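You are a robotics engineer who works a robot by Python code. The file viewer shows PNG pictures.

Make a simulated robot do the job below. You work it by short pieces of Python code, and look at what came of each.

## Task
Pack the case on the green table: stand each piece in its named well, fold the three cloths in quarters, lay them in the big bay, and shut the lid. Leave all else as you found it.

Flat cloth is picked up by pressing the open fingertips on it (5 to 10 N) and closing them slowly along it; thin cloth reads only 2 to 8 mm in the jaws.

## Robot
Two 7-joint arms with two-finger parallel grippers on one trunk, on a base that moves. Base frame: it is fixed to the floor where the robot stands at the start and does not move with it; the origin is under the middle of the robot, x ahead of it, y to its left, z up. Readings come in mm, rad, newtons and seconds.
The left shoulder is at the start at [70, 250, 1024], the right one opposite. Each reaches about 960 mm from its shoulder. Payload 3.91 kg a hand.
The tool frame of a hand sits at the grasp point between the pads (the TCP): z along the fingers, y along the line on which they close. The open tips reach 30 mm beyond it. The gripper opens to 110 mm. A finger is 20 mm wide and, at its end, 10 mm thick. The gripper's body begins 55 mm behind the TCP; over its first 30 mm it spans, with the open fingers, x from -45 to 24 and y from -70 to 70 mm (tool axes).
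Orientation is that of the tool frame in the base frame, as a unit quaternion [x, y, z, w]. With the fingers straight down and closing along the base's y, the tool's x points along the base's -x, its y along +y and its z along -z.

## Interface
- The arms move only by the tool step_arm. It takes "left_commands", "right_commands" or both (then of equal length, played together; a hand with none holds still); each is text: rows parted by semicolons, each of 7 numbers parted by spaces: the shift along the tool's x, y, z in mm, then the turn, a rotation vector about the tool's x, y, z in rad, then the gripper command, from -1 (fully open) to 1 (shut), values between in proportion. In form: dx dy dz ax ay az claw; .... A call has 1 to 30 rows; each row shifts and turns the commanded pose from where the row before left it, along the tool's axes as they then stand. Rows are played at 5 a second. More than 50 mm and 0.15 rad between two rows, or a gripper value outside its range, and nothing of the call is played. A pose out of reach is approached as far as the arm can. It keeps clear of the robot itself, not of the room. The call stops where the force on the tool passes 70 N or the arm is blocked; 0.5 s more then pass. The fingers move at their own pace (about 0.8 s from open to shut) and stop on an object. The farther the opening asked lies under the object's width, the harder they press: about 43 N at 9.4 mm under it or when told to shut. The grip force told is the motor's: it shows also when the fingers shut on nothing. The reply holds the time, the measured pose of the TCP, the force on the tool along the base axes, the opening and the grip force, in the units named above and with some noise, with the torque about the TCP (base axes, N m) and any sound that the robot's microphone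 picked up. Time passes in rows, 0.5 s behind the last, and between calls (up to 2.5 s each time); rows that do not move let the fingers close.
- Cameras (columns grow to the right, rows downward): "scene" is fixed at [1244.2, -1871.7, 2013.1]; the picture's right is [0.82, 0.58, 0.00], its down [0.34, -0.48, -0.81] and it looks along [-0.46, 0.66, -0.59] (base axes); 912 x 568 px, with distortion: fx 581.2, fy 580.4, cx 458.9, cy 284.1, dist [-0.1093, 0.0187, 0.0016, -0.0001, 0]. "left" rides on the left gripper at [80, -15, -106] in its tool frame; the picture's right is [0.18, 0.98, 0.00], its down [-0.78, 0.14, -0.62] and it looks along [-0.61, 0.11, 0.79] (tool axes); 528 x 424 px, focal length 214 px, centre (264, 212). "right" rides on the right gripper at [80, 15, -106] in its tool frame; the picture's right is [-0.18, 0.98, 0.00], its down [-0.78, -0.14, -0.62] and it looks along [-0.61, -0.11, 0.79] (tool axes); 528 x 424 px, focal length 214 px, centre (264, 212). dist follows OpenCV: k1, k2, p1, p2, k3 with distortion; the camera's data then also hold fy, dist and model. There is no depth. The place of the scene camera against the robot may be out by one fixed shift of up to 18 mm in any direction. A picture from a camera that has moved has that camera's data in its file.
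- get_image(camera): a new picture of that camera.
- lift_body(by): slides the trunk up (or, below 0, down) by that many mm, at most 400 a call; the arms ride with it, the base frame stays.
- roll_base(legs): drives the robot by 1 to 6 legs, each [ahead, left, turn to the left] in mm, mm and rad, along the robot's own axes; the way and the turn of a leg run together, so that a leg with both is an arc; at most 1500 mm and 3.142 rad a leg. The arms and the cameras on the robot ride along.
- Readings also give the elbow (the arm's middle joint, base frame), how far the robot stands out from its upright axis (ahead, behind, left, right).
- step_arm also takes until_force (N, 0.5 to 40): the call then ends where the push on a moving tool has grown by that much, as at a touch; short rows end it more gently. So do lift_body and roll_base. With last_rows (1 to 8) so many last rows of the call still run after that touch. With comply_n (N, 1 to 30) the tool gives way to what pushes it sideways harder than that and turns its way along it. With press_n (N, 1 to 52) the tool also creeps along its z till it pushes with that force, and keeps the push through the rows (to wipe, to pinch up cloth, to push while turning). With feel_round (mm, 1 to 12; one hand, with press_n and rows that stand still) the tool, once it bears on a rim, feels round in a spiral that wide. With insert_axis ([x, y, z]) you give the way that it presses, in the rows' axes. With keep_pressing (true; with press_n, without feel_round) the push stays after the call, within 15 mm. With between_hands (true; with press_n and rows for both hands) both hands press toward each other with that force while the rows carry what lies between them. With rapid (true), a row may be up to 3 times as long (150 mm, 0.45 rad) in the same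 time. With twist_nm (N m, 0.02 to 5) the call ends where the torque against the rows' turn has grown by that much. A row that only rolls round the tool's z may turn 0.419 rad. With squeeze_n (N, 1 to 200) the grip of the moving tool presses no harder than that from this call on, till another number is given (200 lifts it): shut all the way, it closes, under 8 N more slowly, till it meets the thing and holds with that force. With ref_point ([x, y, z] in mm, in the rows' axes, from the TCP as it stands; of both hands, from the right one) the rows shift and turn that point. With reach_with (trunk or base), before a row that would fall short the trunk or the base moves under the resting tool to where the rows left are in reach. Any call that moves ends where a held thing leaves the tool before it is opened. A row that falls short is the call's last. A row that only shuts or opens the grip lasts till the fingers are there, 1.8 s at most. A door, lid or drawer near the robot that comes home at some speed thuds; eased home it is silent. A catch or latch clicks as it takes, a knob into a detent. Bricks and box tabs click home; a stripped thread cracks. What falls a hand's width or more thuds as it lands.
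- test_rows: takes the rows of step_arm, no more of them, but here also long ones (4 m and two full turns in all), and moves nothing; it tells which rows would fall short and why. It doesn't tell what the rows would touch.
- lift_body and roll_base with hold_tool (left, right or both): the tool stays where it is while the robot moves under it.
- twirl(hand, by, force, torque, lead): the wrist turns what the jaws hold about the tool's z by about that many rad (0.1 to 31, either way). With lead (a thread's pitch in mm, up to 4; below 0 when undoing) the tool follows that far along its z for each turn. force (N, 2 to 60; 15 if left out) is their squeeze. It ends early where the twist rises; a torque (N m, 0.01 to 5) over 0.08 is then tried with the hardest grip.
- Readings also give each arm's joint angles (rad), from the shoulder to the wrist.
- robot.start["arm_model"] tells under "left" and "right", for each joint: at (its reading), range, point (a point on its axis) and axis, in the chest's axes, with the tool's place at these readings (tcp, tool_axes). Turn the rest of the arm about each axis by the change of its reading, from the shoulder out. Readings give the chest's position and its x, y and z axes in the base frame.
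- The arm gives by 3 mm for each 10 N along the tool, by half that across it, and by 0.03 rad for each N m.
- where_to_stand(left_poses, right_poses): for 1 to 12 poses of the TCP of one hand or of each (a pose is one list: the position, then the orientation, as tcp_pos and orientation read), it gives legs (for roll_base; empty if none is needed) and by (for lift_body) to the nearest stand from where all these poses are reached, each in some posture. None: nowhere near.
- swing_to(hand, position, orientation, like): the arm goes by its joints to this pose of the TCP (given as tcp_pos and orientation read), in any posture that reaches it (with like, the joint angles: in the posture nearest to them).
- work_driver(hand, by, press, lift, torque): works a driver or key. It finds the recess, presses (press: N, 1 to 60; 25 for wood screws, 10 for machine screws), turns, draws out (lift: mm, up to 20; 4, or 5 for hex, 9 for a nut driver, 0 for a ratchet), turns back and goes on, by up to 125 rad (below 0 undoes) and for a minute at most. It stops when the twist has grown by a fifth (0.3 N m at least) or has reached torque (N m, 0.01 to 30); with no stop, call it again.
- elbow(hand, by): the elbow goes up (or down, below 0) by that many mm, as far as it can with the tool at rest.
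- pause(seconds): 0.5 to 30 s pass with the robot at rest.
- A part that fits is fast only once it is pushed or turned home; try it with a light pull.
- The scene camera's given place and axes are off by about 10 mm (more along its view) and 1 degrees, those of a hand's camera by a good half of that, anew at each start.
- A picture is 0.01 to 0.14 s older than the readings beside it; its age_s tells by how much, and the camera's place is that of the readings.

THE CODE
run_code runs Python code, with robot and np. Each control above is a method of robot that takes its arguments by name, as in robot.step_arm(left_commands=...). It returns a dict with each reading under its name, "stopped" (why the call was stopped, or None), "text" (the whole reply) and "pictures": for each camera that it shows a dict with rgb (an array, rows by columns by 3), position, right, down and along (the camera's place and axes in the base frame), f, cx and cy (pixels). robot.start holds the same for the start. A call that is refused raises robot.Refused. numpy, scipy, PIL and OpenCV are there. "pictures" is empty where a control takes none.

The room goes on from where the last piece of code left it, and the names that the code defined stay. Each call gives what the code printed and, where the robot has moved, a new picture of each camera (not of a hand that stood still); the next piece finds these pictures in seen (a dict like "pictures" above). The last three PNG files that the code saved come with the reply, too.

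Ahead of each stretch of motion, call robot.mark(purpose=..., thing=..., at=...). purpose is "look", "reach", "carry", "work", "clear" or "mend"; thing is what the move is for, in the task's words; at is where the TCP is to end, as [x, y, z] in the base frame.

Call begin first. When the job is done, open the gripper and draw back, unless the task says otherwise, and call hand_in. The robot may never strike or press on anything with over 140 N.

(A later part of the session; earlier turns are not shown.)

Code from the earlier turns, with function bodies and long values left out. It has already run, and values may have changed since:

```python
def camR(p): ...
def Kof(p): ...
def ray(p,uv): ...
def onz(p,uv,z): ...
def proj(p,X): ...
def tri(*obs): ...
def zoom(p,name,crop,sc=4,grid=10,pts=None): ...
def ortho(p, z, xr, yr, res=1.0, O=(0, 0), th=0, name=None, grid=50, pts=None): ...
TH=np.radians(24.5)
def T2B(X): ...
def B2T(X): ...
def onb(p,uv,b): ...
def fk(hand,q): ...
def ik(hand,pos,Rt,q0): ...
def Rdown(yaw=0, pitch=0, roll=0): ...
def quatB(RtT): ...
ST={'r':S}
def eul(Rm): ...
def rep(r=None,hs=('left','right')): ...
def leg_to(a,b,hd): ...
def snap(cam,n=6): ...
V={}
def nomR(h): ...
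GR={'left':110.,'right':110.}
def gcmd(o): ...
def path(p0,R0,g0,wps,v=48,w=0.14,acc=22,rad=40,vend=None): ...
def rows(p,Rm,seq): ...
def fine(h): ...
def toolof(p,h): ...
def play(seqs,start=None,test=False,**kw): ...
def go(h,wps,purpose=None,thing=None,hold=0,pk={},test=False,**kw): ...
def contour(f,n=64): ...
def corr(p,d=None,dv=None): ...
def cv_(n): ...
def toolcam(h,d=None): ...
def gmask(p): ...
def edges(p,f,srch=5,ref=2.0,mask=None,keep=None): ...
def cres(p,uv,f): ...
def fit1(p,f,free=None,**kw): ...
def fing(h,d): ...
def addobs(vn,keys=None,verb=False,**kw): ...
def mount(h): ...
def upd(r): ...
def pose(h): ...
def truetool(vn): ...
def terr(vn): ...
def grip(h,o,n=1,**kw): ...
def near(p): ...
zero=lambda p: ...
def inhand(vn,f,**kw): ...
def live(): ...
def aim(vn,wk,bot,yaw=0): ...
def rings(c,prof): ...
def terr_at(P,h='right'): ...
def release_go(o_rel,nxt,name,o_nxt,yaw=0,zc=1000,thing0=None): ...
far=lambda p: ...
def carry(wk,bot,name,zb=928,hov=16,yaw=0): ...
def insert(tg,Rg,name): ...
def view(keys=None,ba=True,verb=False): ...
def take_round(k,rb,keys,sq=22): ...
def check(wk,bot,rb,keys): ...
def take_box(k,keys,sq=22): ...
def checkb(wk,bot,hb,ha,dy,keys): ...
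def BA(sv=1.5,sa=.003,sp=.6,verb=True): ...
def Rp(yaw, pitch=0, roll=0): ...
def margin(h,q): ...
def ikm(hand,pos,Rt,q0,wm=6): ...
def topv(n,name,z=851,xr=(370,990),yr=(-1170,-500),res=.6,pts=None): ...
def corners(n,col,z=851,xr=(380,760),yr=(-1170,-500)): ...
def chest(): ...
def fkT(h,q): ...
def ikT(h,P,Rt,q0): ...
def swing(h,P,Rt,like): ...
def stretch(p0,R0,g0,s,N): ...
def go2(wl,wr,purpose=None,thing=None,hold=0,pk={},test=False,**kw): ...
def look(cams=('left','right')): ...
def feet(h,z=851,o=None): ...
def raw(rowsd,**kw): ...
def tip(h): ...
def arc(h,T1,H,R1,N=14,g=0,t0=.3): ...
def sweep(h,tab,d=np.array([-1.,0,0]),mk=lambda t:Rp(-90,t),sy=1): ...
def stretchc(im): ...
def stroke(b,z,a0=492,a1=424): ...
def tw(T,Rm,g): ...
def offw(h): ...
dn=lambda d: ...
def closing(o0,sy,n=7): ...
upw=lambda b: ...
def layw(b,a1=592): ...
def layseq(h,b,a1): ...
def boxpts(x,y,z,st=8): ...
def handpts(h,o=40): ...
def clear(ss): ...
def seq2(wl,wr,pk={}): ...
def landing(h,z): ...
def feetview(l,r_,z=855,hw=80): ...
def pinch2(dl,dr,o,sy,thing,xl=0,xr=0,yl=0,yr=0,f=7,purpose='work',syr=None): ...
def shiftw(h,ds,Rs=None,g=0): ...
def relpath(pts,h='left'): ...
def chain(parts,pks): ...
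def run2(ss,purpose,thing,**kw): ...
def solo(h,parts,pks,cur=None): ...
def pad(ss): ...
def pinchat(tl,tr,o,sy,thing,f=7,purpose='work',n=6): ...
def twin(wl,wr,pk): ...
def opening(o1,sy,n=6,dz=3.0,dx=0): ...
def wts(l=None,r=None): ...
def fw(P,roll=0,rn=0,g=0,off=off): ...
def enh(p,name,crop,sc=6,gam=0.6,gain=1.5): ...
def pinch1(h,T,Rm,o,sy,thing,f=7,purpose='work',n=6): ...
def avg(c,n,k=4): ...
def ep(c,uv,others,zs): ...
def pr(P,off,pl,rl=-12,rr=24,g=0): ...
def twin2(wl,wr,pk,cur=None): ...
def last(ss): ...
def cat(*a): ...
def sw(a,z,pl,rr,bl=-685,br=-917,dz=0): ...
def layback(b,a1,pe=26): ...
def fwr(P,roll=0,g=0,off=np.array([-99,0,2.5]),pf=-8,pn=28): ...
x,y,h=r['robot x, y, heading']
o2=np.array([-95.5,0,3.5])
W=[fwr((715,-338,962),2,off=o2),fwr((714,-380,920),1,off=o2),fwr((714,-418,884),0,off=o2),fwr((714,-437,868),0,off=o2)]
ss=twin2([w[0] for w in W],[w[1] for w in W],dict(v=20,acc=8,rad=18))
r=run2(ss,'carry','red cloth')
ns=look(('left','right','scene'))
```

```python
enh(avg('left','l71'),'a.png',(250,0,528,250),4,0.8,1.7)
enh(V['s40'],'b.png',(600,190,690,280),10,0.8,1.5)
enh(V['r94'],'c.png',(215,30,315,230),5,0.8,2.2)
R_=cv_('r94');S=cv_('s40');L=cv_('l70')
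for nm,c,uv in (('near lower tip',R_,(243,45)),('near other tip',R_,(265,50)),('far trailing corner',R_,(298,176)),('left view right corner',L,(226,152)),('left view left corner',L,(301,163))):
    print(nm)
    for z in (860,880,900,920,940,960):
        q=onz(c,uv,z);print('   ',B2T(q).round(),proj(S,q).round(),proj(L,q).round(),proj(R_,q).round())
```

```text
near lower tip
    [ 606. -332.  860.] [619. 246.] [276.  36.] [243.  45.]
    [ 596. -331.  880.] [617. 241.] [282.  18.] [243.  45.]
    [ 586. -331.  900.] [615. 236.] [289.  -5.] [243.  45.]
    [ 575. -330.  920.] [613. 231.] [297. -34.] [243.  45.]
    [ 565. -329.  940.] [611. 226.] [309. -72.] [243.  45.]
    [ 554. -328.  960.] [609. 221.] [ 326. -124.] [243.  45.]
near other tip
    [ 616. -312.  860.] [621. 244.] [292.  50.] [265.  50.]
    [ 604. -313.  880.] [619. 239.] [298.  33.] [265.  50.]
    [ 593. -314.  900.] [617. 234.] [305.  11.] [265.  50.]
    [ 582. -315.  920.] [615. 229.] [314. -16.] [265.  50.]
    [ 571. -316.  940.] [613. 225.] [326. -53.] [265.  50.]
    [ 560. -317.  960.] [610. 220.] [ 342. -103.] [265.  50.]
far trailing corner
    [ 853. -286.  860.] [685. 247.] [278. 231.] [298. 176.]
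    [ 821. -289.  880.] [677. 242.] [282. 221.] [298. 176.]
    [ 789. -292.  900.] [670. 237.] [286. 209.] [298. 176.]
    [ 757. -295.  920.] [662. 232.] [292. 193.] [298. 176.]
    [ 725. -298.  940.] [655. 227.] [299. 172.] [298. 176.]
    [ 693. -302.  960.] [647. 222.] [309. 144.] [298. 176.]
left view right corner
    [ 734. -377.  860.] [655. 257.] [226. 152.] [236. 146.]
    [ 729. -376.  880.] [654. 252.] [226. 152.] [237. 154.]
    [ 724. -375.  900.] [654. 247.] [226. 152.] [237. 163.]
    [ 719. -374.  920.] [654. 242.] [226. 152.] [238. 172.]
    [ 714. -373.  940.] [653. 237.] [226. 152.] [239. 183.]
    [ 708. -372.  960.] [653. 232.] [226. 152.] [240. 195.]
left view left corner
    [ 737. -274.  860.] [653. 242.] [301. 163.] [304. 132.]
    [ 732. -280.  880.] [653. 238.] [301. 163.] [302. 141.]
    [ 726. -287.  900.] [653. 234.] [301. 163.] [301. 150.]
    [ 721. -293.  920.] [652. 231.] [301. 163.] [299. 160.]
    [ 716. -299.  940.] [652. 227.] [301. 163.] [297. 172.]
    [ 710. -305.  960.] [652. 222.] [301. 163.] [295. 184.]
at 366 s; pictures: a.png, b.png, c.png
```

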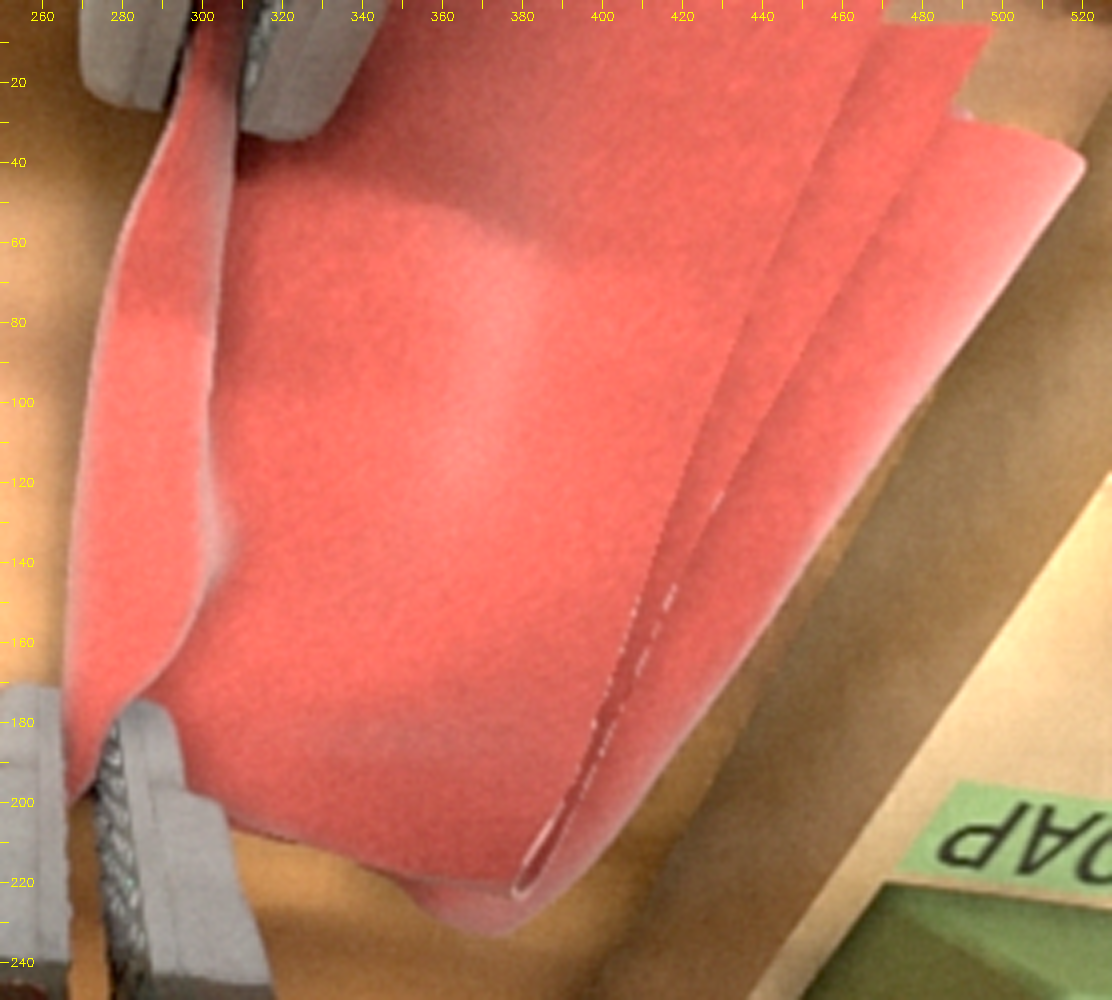

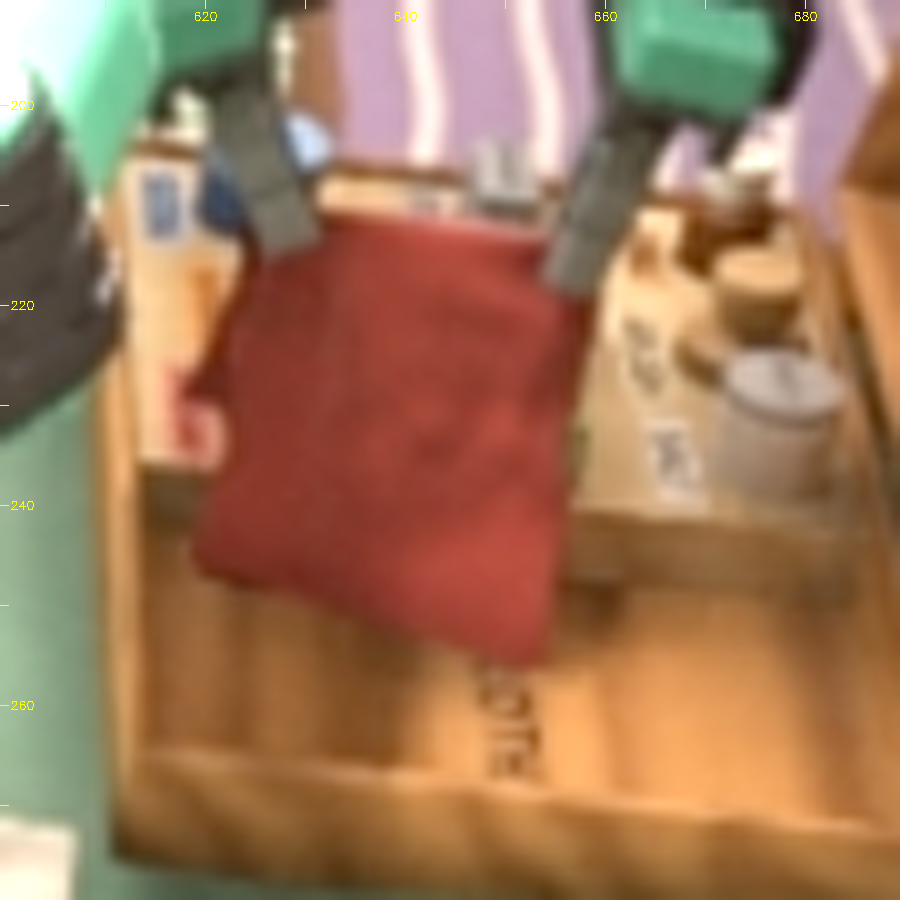

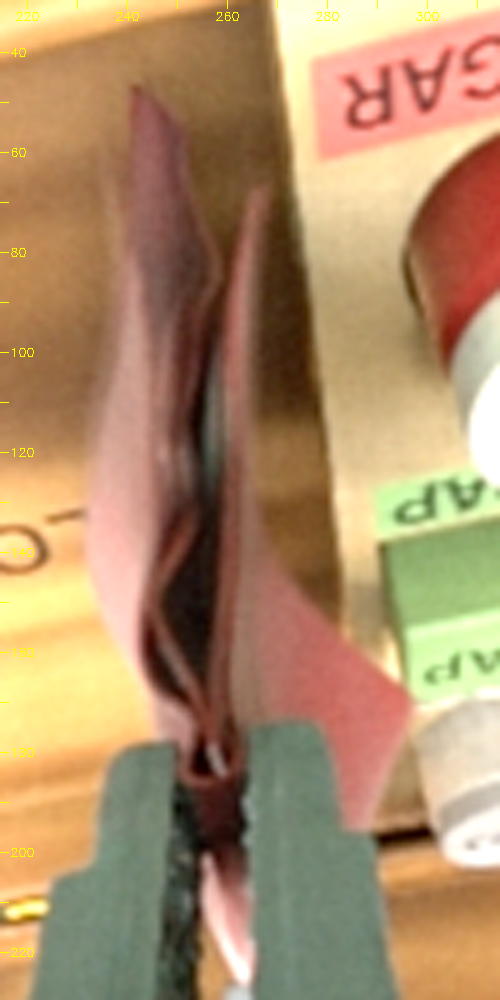

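```python
W=[fwr((714,-400,910),0,off=o2),fwr((715,-345,970),1,off=o2),fwr((716,-335,1020),2,off=o2)]
ss=twin2([w[0] for w in W],[w[1] for w in W],dict(v=28,acc=9,rad=25));print(len(ss['left']))
r=run2(ss,'mend','red cloth')
ns=look(('left','right','scene'));print(ns,tip('left').round(1),tip('right').round(1))
enh(avg('scene',ns[2]),'b.png',(600,190,690,280),10,0.8,1.5)
enh(avg('right',ns[1]),'c.png',(215,30,315,230),5,0.8,2.2)
enh(avg('left',ns[0]),'a.png',(200,0,350,200),5,0.8,1.7)
```

```text
10
t 368.8 stopped: None
  left [ 719.3 -336.7 1049.6] [ 0.3 -8.1  1.9] F [-0.8 -0.2 -0.3] open 7.8 grip 31.6 q [2.02, 0.55, -1.77, 1.18, 1.96, -1.88, 0.64]
  right [ 606.5 -335.6 1049.5] [-0.9 28.   1.7] F [-0.3 -0.3 -0.1] open 8.6 grip 32.8 q [2.04, -0.29, -1.58, 1.16, -1.59, 1.53, -1.68]
  > left joints allow a turn about the tool's z of: [3.665, -2.443]
  > right joints allow a turn about the tool's z of: [1.222, -1.222]
['l72', 'r96', 's42'] [ 715.2 -335.6 1019.8] [ 620.7 -334.9 1022.9]
at 370 s; pictures: scene, right, left, b.png, c.png, a.png
```

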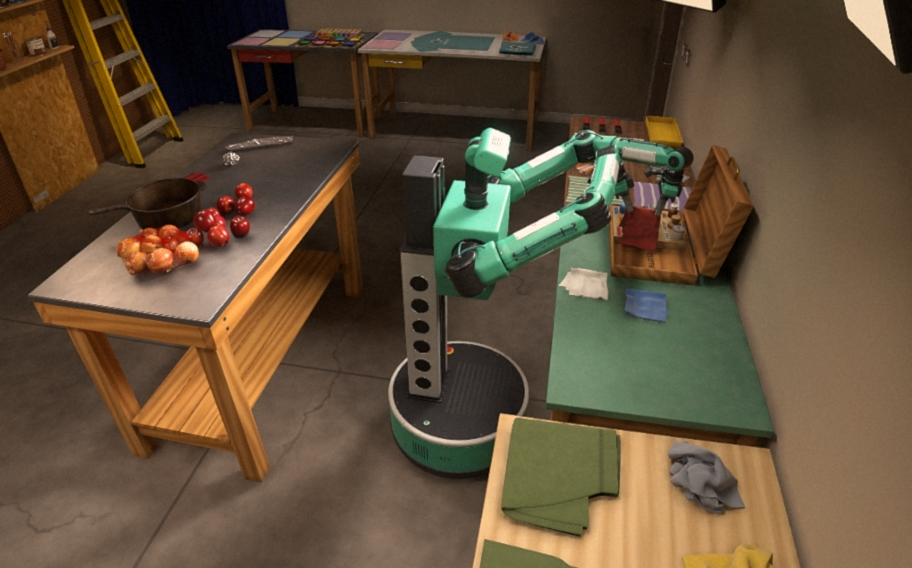

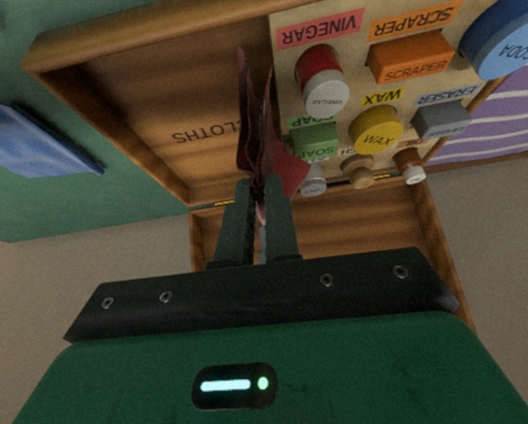

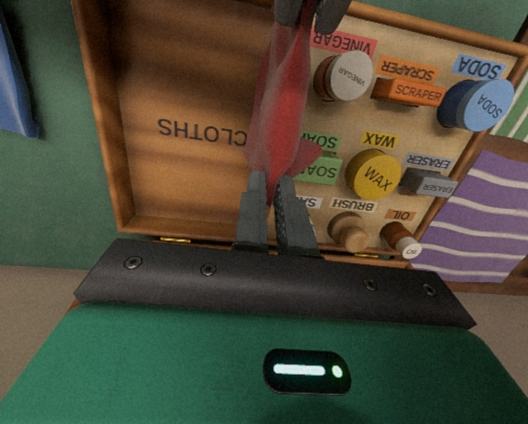

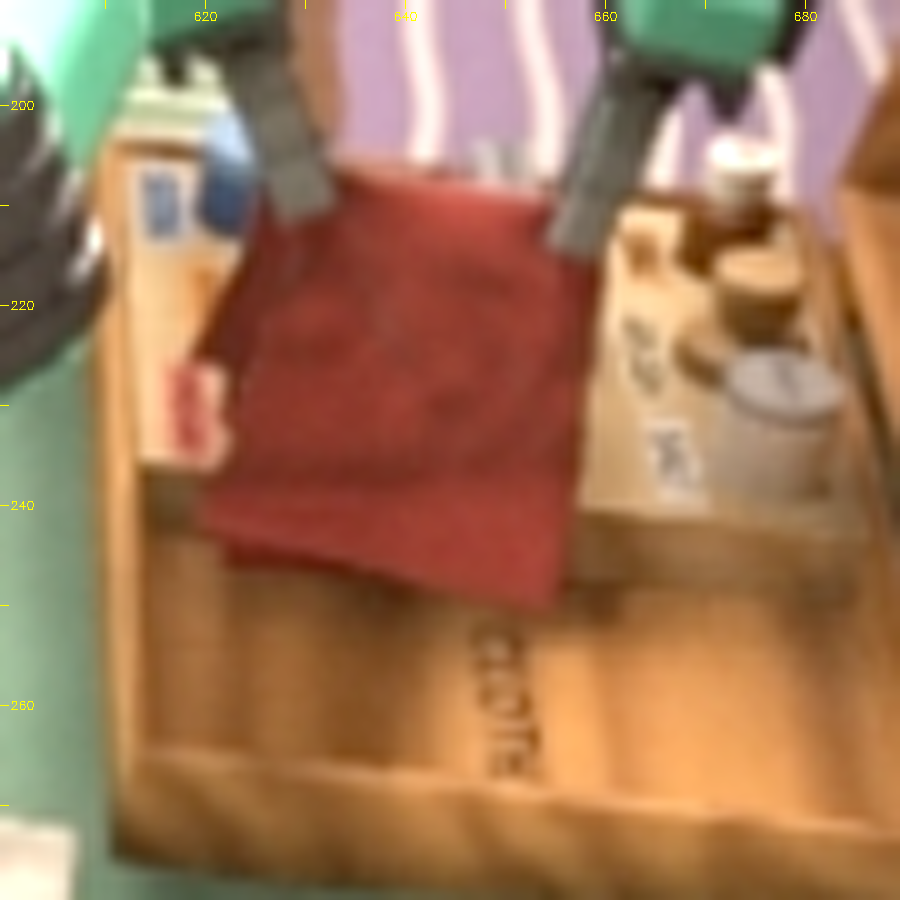

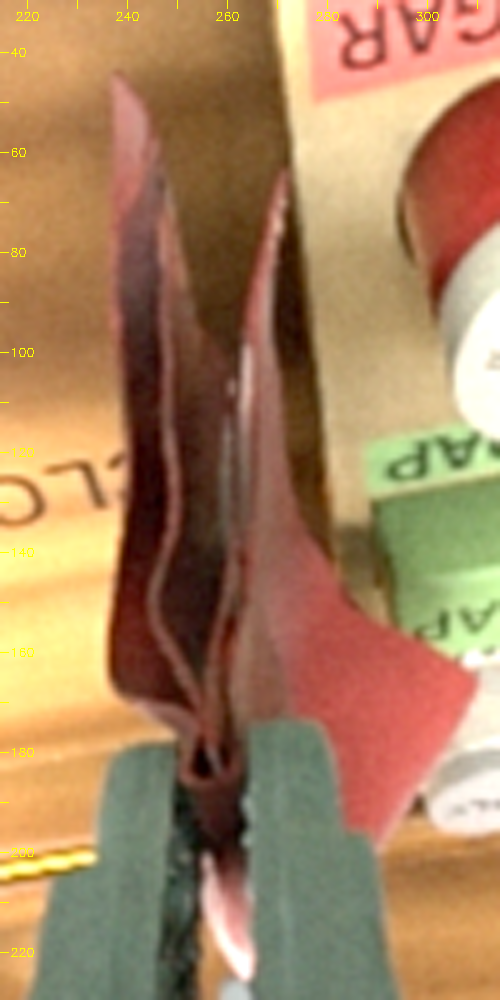

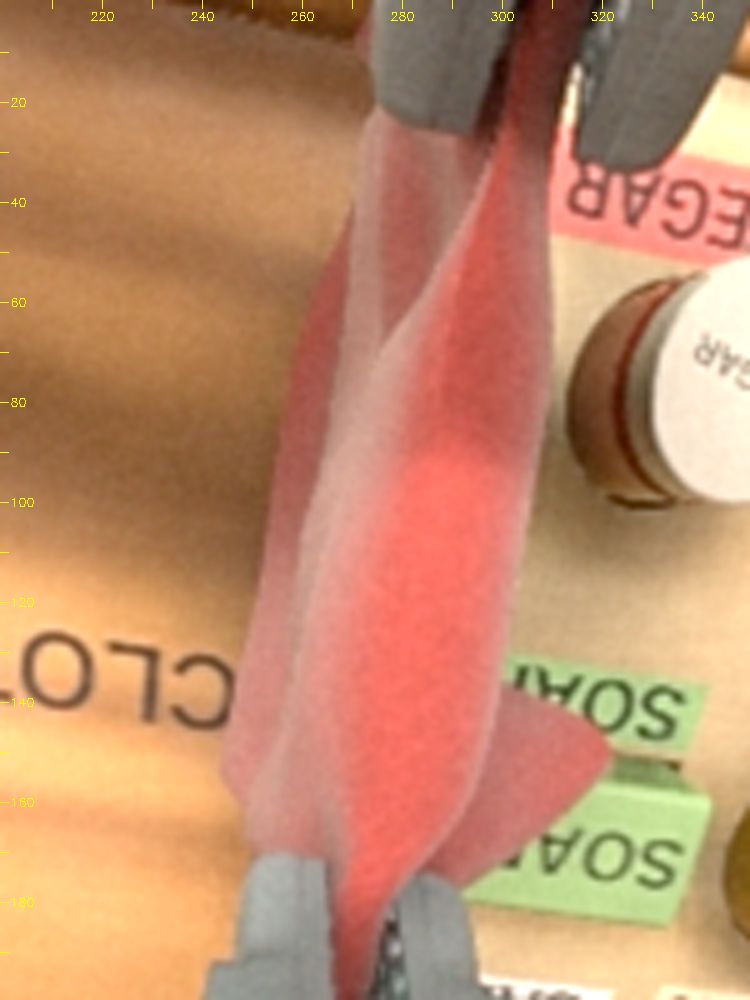

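```python
R_=cv_('r96');S=cv_('s42');L=cv_('l72')
for nm,obs in (('long near',((R_,(238,44)),(S,(619,242)))),('long far',((L,(244.5,155)),(S,(654.5,250.5)))),('short near',((R_,(272,63)),(S,(617.5,226.5)))),('short far',((L,(322,151)),(R_,(310,167))))):
    X,e=tri(*obs);print(nm,B2T(X).round(),e)
```

```text
long near [ 603. -338.  882.] [0.2, 0.2]
long far [ 734. -352.  871.] [1.3, 1.3]
short near [ 591. -312.  933.] [2.1, 2.1]
short far [ 697. -284.  962.] [0.8, 0.8]
at 370 s; pictures: none, as the robot has not moved
```

```python
W=[fwr((716,-338,1006),1,off=o2),fwr((716,-392,990),0,off=o2),fwr((716,-408,974),0,off=o2)]
s1=twin2([w[0] for w in W],[w[1] for w in W],dict(v=18,acc=8,rad=10))
W=[fwr((716,-372,962),0,off=o2)]
s2=twin2([w[0] for w in W],[w[1] for w in W],dict(v=16,acc=8),last(s1));ss=cat(s1,s2);print(len(ss['left']))
r=run2(ss,'mend','red cloth')
ns=look(('left','right','scene'));print(ns,tip('left').round(1),tip('right').round(1))
enh(avg('scene',ns[2]),'b.png',(600,200,690,290),10,0.8,1.5)
enh(avg('right',ns[1]),'c.png',(180,30,340,230),5,0.8,2.2)
ortho(cv_(ns[0]),860,(560,800),(-480,-260),0.3,th=TH,name='a.png',grid=20)
```

```text
11
t 373.2 stopped: None
  left [ 719.9 -371.7  991. ] [ 0.  -8.  -0.2] F [-1.3 -0.2 -0.2] open 7.8 grip 31.5 q [1.93, 0.54, -1.75, 1.26, 1.95, -1.77, 0.71]
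  right [ 606.4 -372.   992.3] [-0.3 27.7  0.4] F [-0.5 -0.3  0.2] open 8.6 grip 33.3 q [1.98, -0.2, -1.65, 1.34, -1.64, 1.49, -1.59]
  > left joints allow a turn about the tool's z of: [3.665, -2.443]
  > right joints allow a turn about the tool's z of: [1.745, -1.396]
['l73', 'r97', 's43'] [ 715.9 -371.9  961.2] [ 620.3 -371.8  965.8]
at 374 s; pictures: scene, right, left, b.png, c.png, a.png
```

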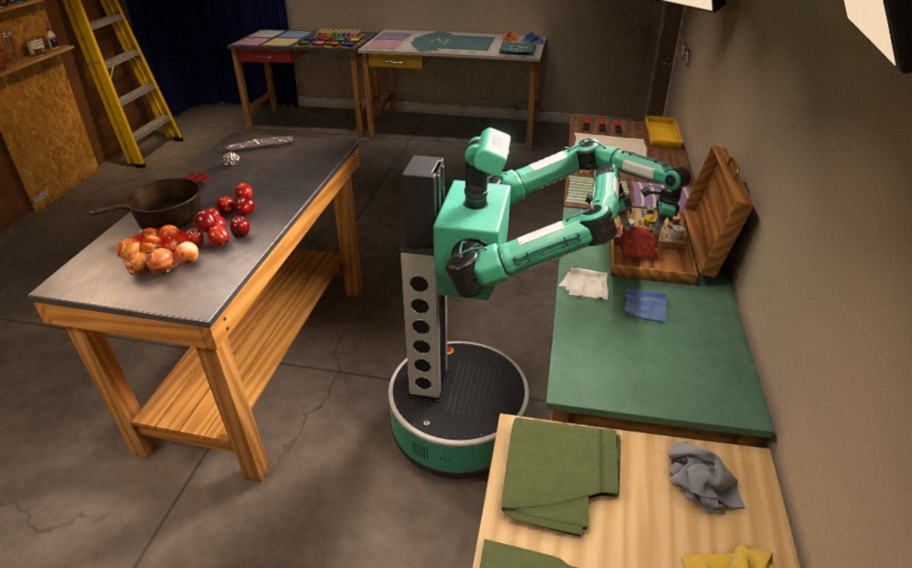

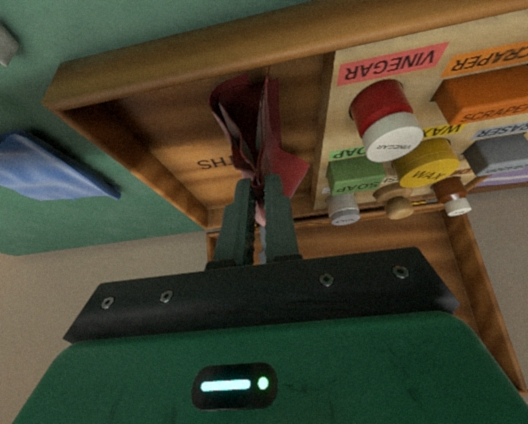

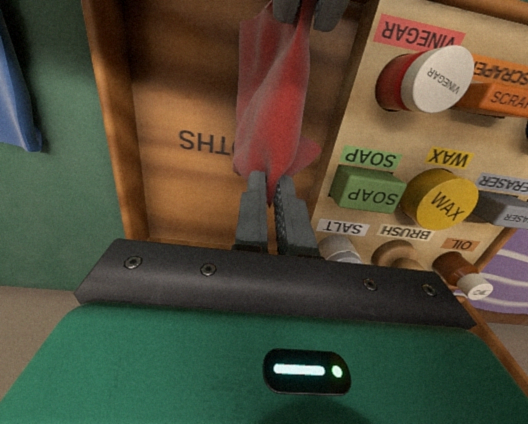

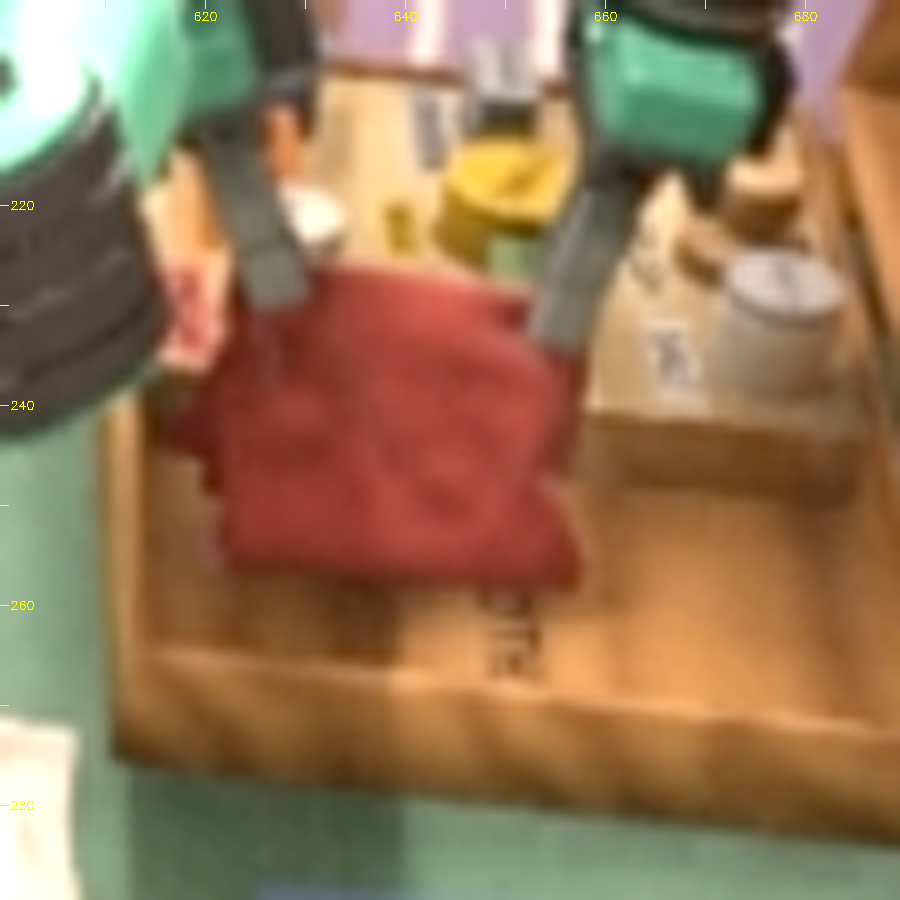

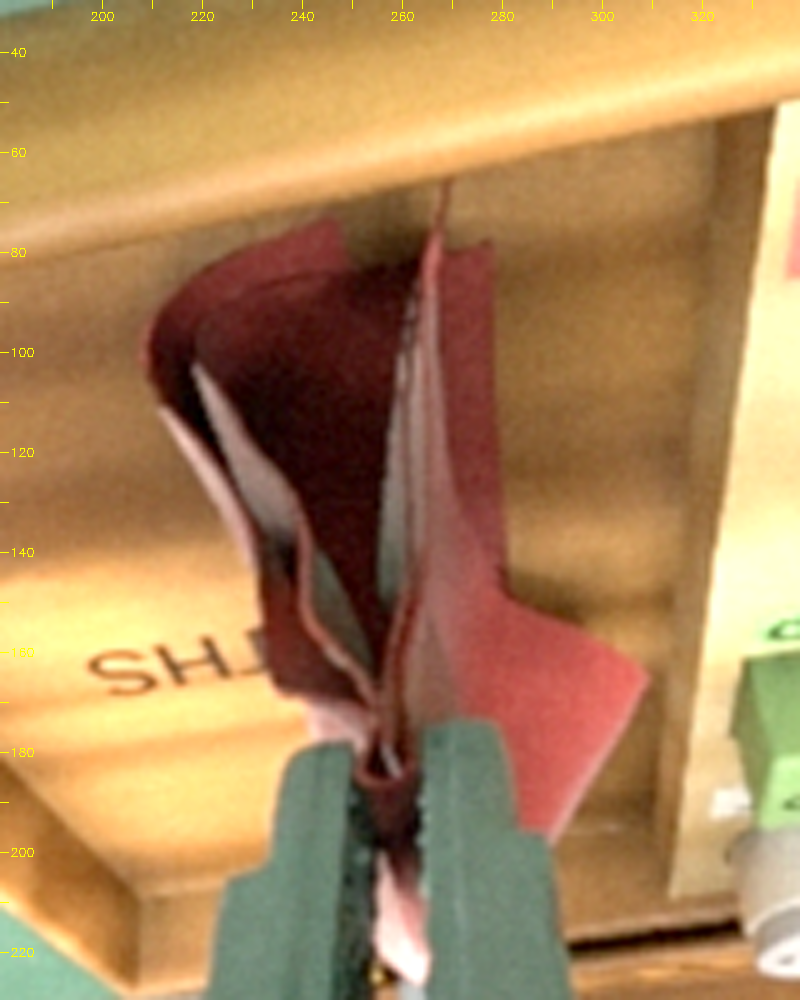

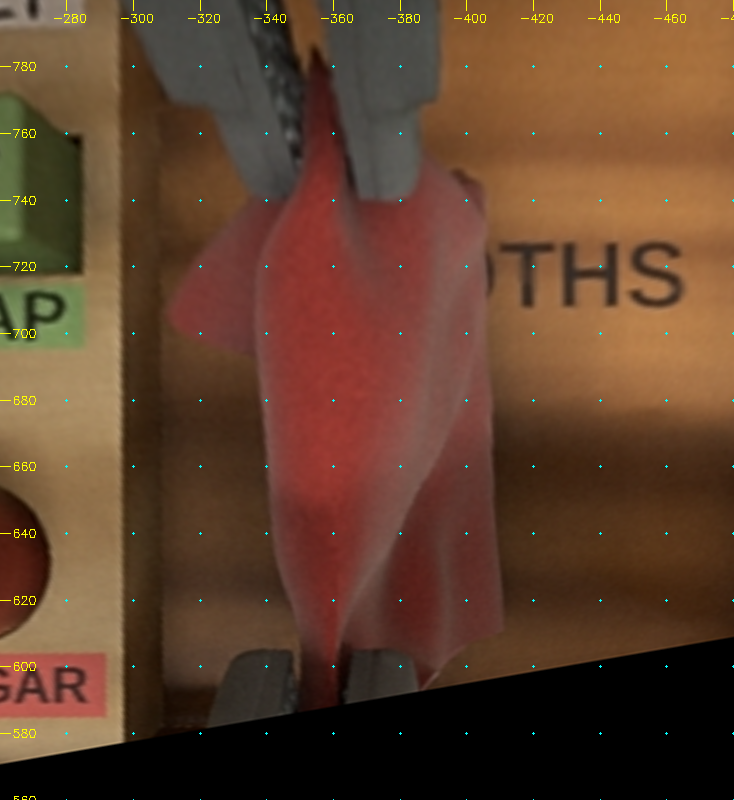

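```python
R_=cv_('r97')
for uv in ((278,78),(247,73),(281,148)): print(B2T(onz(R_,uv,860)).round())
W=[fwr((716,-377,950),0,off=o2),fwr((716,-438,886),0,off=o2),fwr((716,-450,872),0,off=o2)]
ss=twin2([w[0] for w in W],[w[1] for w in W],dict(v=18,acc=8,rad=10));print(len(ss['left']))
r=run2(ss,'mend','red cloth')
ns=look(('left','right','scene'));print(ns,tip('left').round(1),tip('right').round(1))
ortho(cv_(ns[0]),864,(560,800),(-540,-280),0.3,th=TH,name='a.png',grid=20)
enh(avg('left',ns[0]),'b.png',(220,0,528,250),4,0.8,1.7)
```

```text
[ 617. -346.  860.]
[ 607. -372.  860.]
[ 709. -352.  860.]
9
t 375.7 stopped: None
  left [ 720.3 -449.7  903.1] [-0.  -7.9 -0.2] F [-1.6 -0.4  3.4] open 7.8 grip 31.2 q [1.82, 0.43, -1.8, 1.29, 1.93, -1.6, 0.82]
  right [ 606.9 -450.1  901.8] [ 0.4 28.4 -0.1] F [-0.4  0.1  1.7] open 8.6 grip 33.5 q [1.89, -0.02, -1.77, 1.63, -1.77, 1.39, -1.46]
  > left joints allow a turn about the tool's z of: [3.84, -2.269]
  > right joints allow a turn about the tool's z of: [4.712, -1.571]
['l74', 'r98', 's44'] [ 716.1 -449.8  873.4] [ 621.1 -450.1  875.4]
at 376 s; pictures: scene, right, left, a.png, b.png
```

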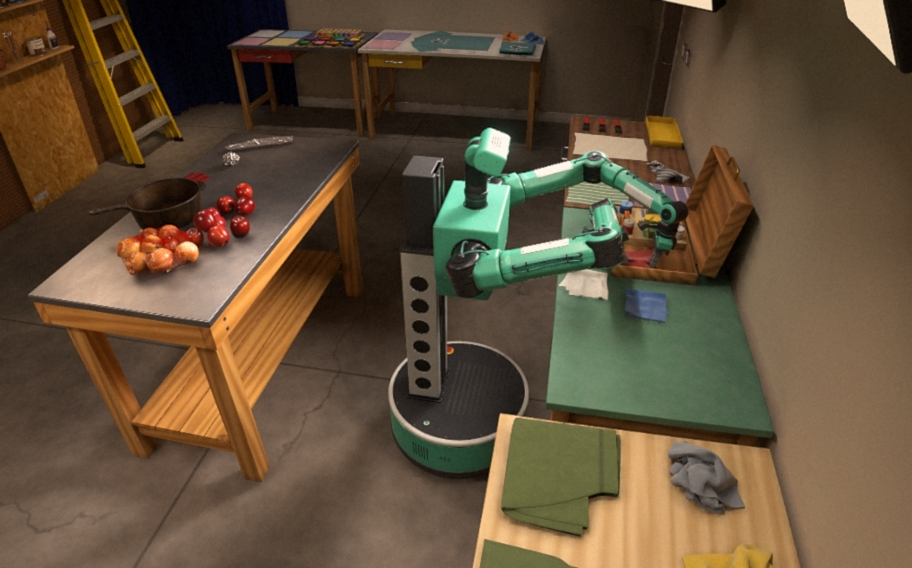

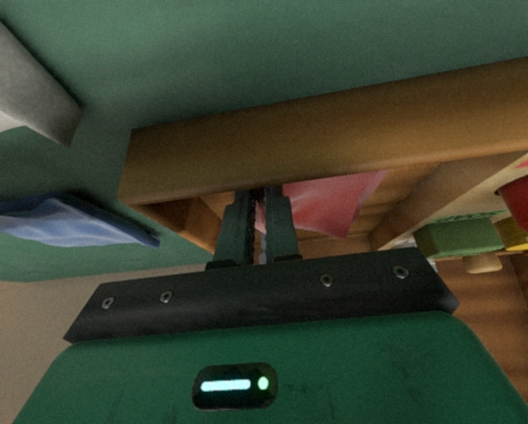

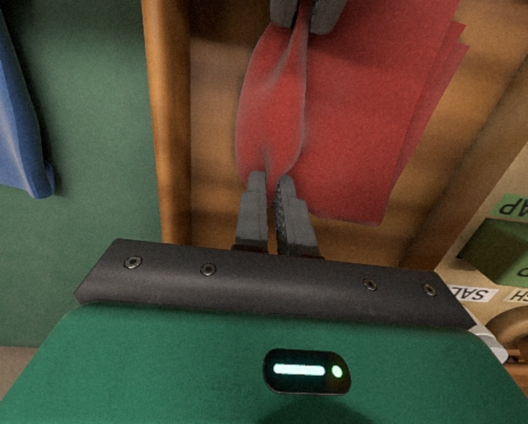

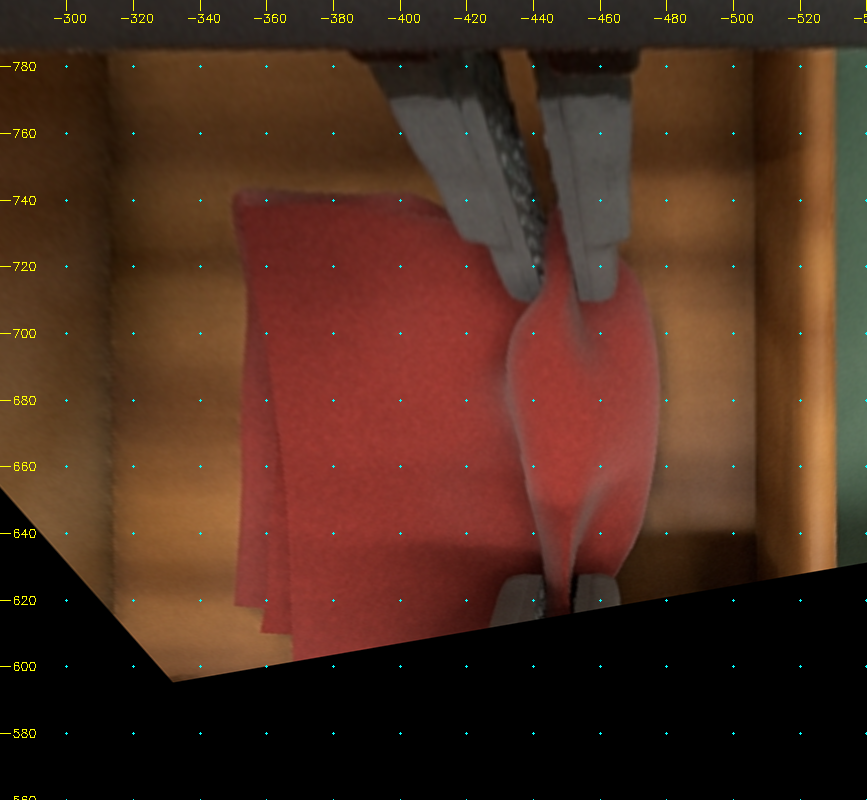

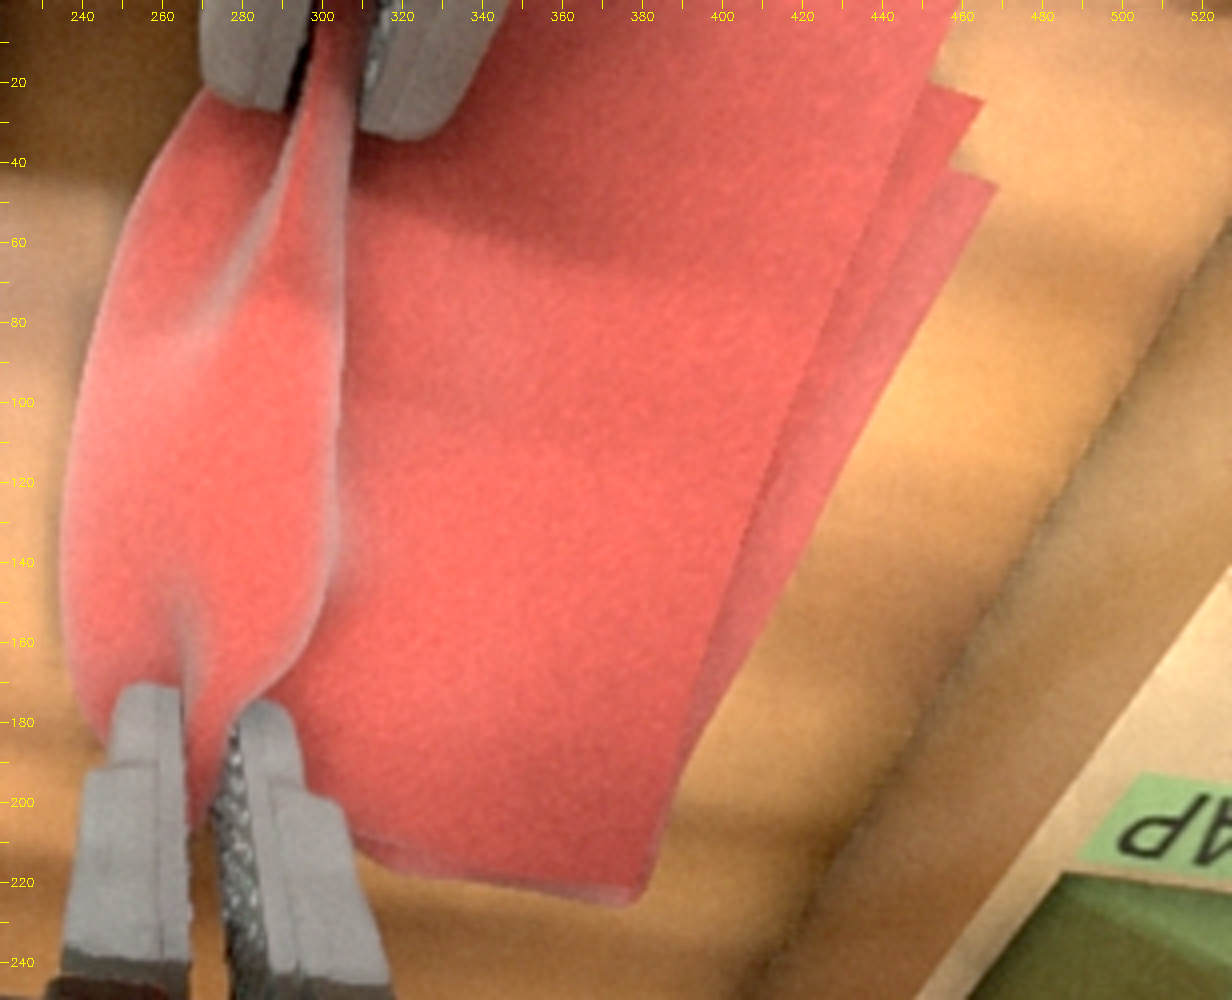

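```python
def opening2(o0,o1,sy,n=5,dz=2.0):
    return [[0,0,dz*.6,0,0,0,1],[0,0,dz*.4,0,0,0,1]]+[[0,sy/n,0,0,0,0,gcmd(o0+(o1-o0)*(i+1)/n)] for i in range(n)]
robot.mark(purpose='clear',thing='red cloth',at=[float(x) for x in T2B(pose('right')[0]+[0,-14,-4])])
r=raw({h:opening2(8,36,-14) for h in ('left','right')},press_n=4)
ns=look(('left','right'));print(ns,tip('left').round(1),tip('right').round(1))
ortho(cv_(ns[0]),864,(560,800),(-540,-280),0.3,th=TH,name='a.png',grid=20)
```

```text
t 377.5 stopped: None
  left [ 719.6 -463.   896.5] [ 0.  -7.8  0.2] F [-0.7  0.4  1.5] open 36.5 grip 0.8 q [1.81, 0.4, -1.8, 1.29, 1.92, -1.6, 0.84]
  right [ 608.9 -463.5  898. ] [ 0.4 28.2 -0.1] F [-0.6  1.7  1.9] open 35.9 grip 0.9 q [1.88, 0.02, -1.78, 1.66, -1.78, 1.38, -1.46]
  > left joints allow a turn about the tool's z of: [3.84, -2.269]
  > right joints allow a turn about the tool's z of: [4.887, -1.571]
['l75', 'r99'] [ 715.5 -462.9  866.8] [ 623.1 -463.4  871.5]
at 378 s; pictures: scene, right, left, a.png
```

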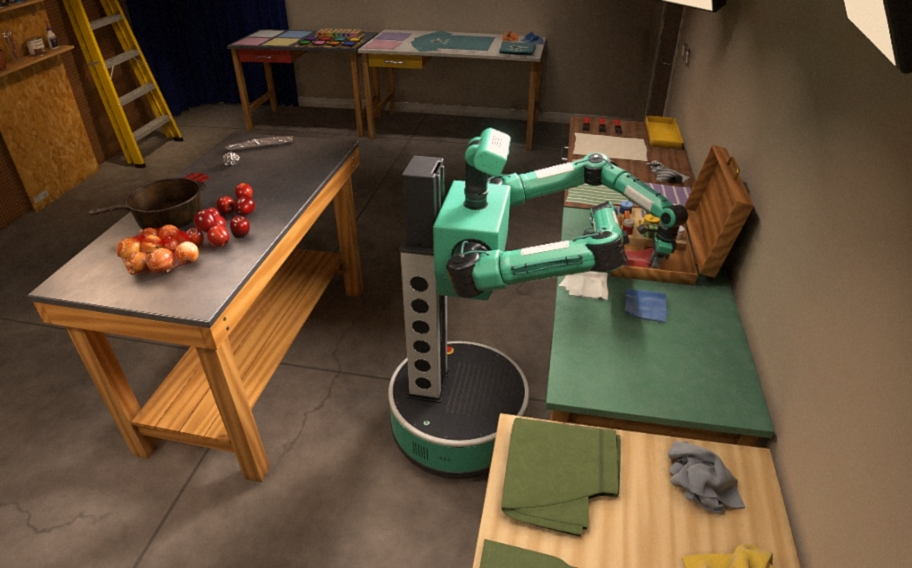

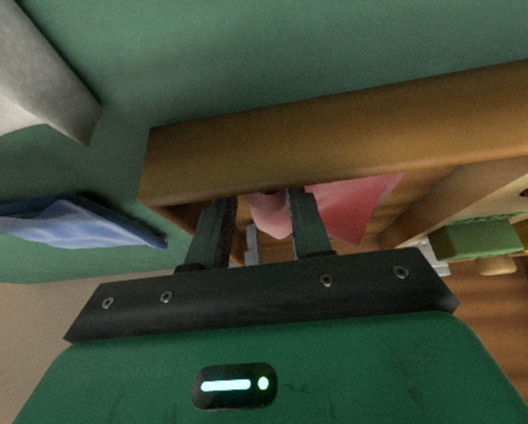

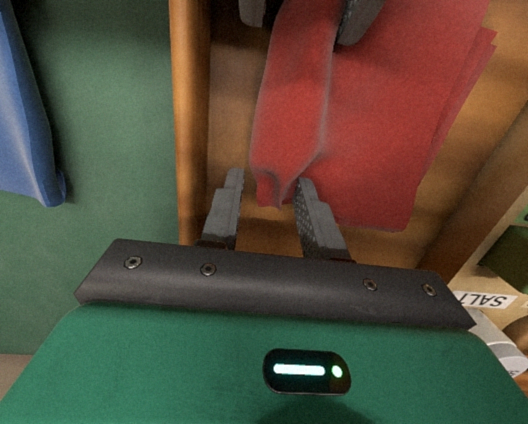

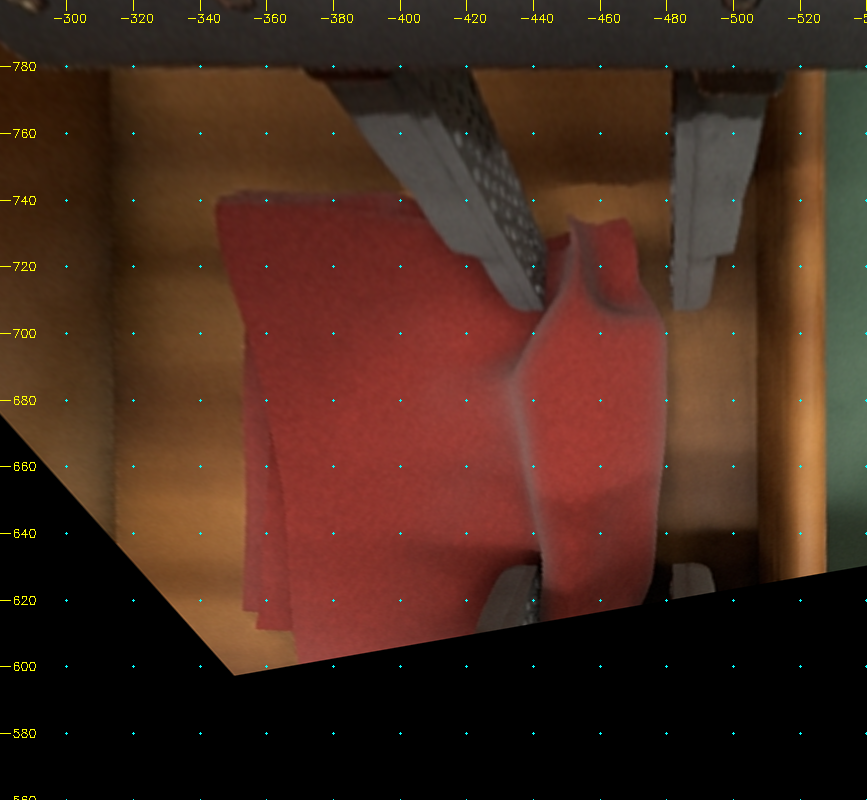

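```python
print(tip('left'),tip('right'),GR)
```

```text
[ 715.5 -462.9  866.8] [ 623.1 -463.4  871.5] {'left': 36.0, 'right': 36.0}
at 378 s; pictures: none, as the robot has not moved
```

```python
Lt,Rt=tip('left'),tip('right')
w1=fwr([715.5,-463,925],0,36,off=np.array([-93,0,4]));w2=fwr([700,-480,985],0,40,off=np.array([-97,0,3]))
ss=twin2([w1[0],w2[0]],[w1[1],w2[1]],dict(v=40,acc=14))
print(clear(ss))
r=run2(ss,'clear','red cloth')
vs=look(('left','right','scene'));print(vs)
ortho(cv_(vs[0]),868,(540,900),(-700,-250),0.5,th=TH,name='a.png')
ortho(cv_(vs[1]),868,(540,900),(-700,-250),0.5,th=TH,name='b.png')
```

```text
[21 22 23 25 26 26]
t 379.2 stopped: None
  left [ 704.4 -481.  1014.5] [-0.  -7.9  0.1] F [-1.  -0.3 -0.3] open 39.3 grip 0.0 q [1.96, 0.36, -1.73, 1.24, 2.02, -1.76, 0.87]
  right [ 589.6 -480.8 1014.4] [ 0.2 28.  -0.2] F [-0.2 -0.5  0.2] open 38.8 grip 0.0 q [2.03, 0.08, -1.64, 1.67, -1.61, 1.51, -1.54]
  > left joints allow a turn about the tool's z of: [3.84, -2.443]
  > right joints allow a turn about the tool's z of: [4.538, -1.396]
['l76', 'r100', 's45']
at 379 s; pictures: scene, right, left, a.png, b.png
```

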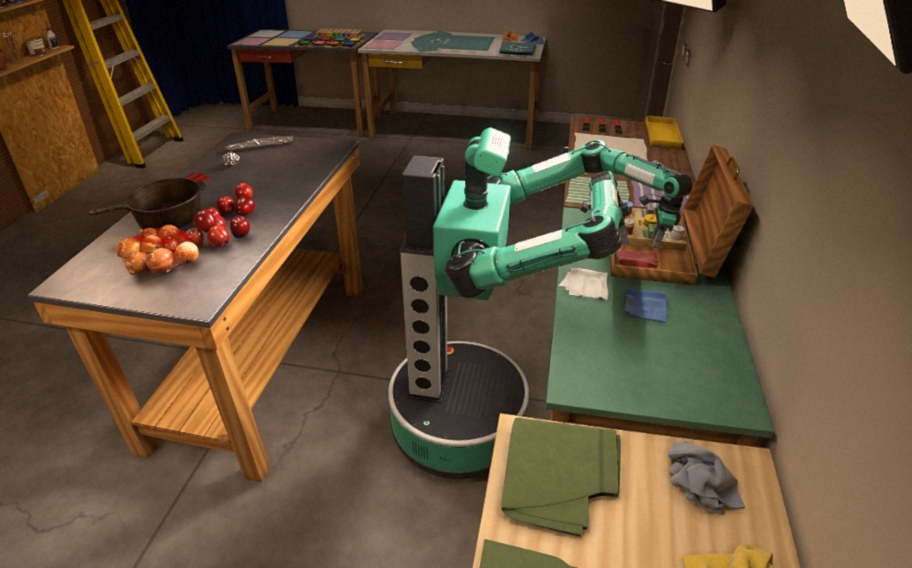

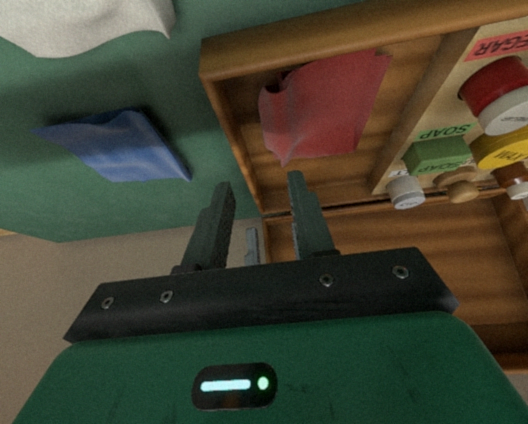

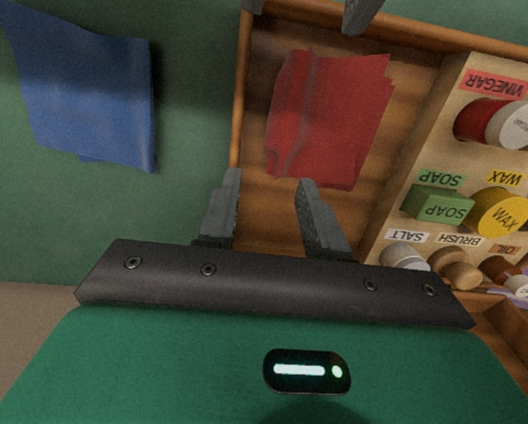

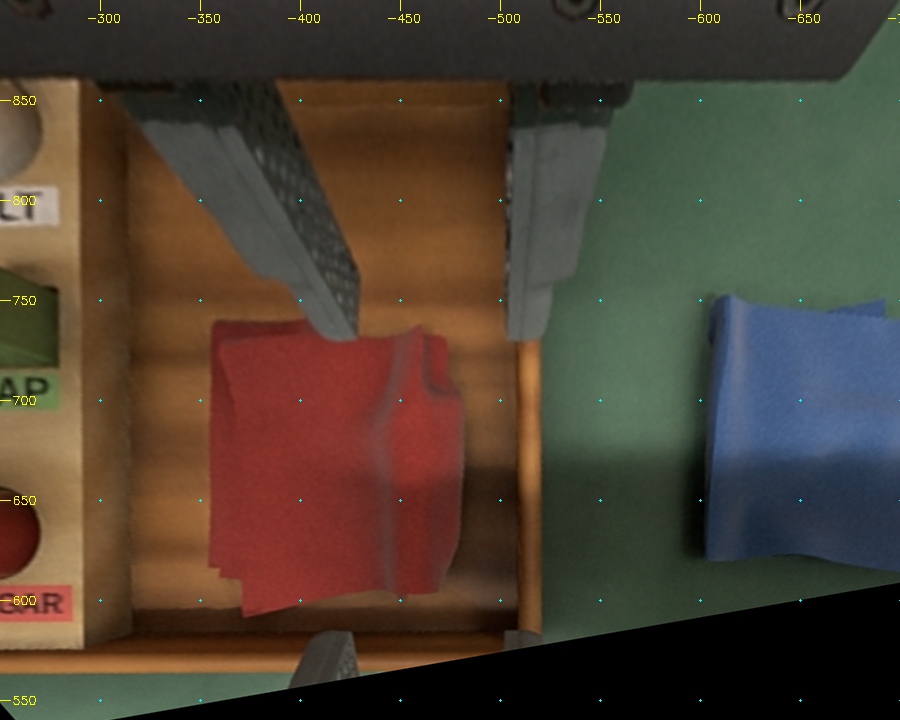

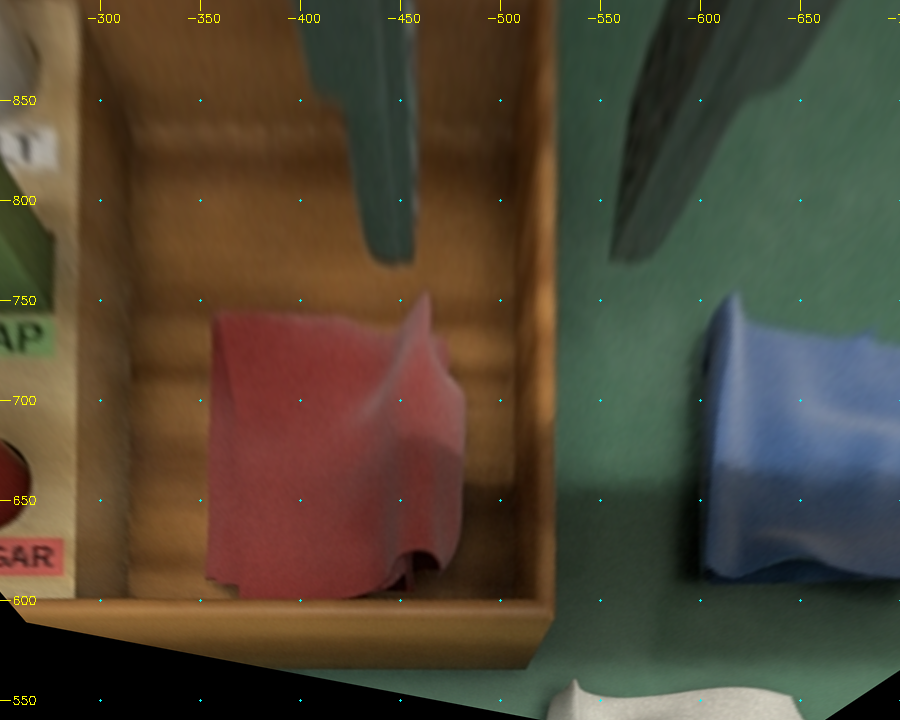

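```python
enh(V['r100'],'a.png',(240,30,410,180),6,0.7,1.5)
enh(V['l76'],'b.png',(250,35,410,205),6,0.7,1.4)
enh(V['s45'],'c.png',(550,230,710,330),6,0.8,1.2)
```

```text
at 379 s; pictures: a.png, b.png, c.png
```

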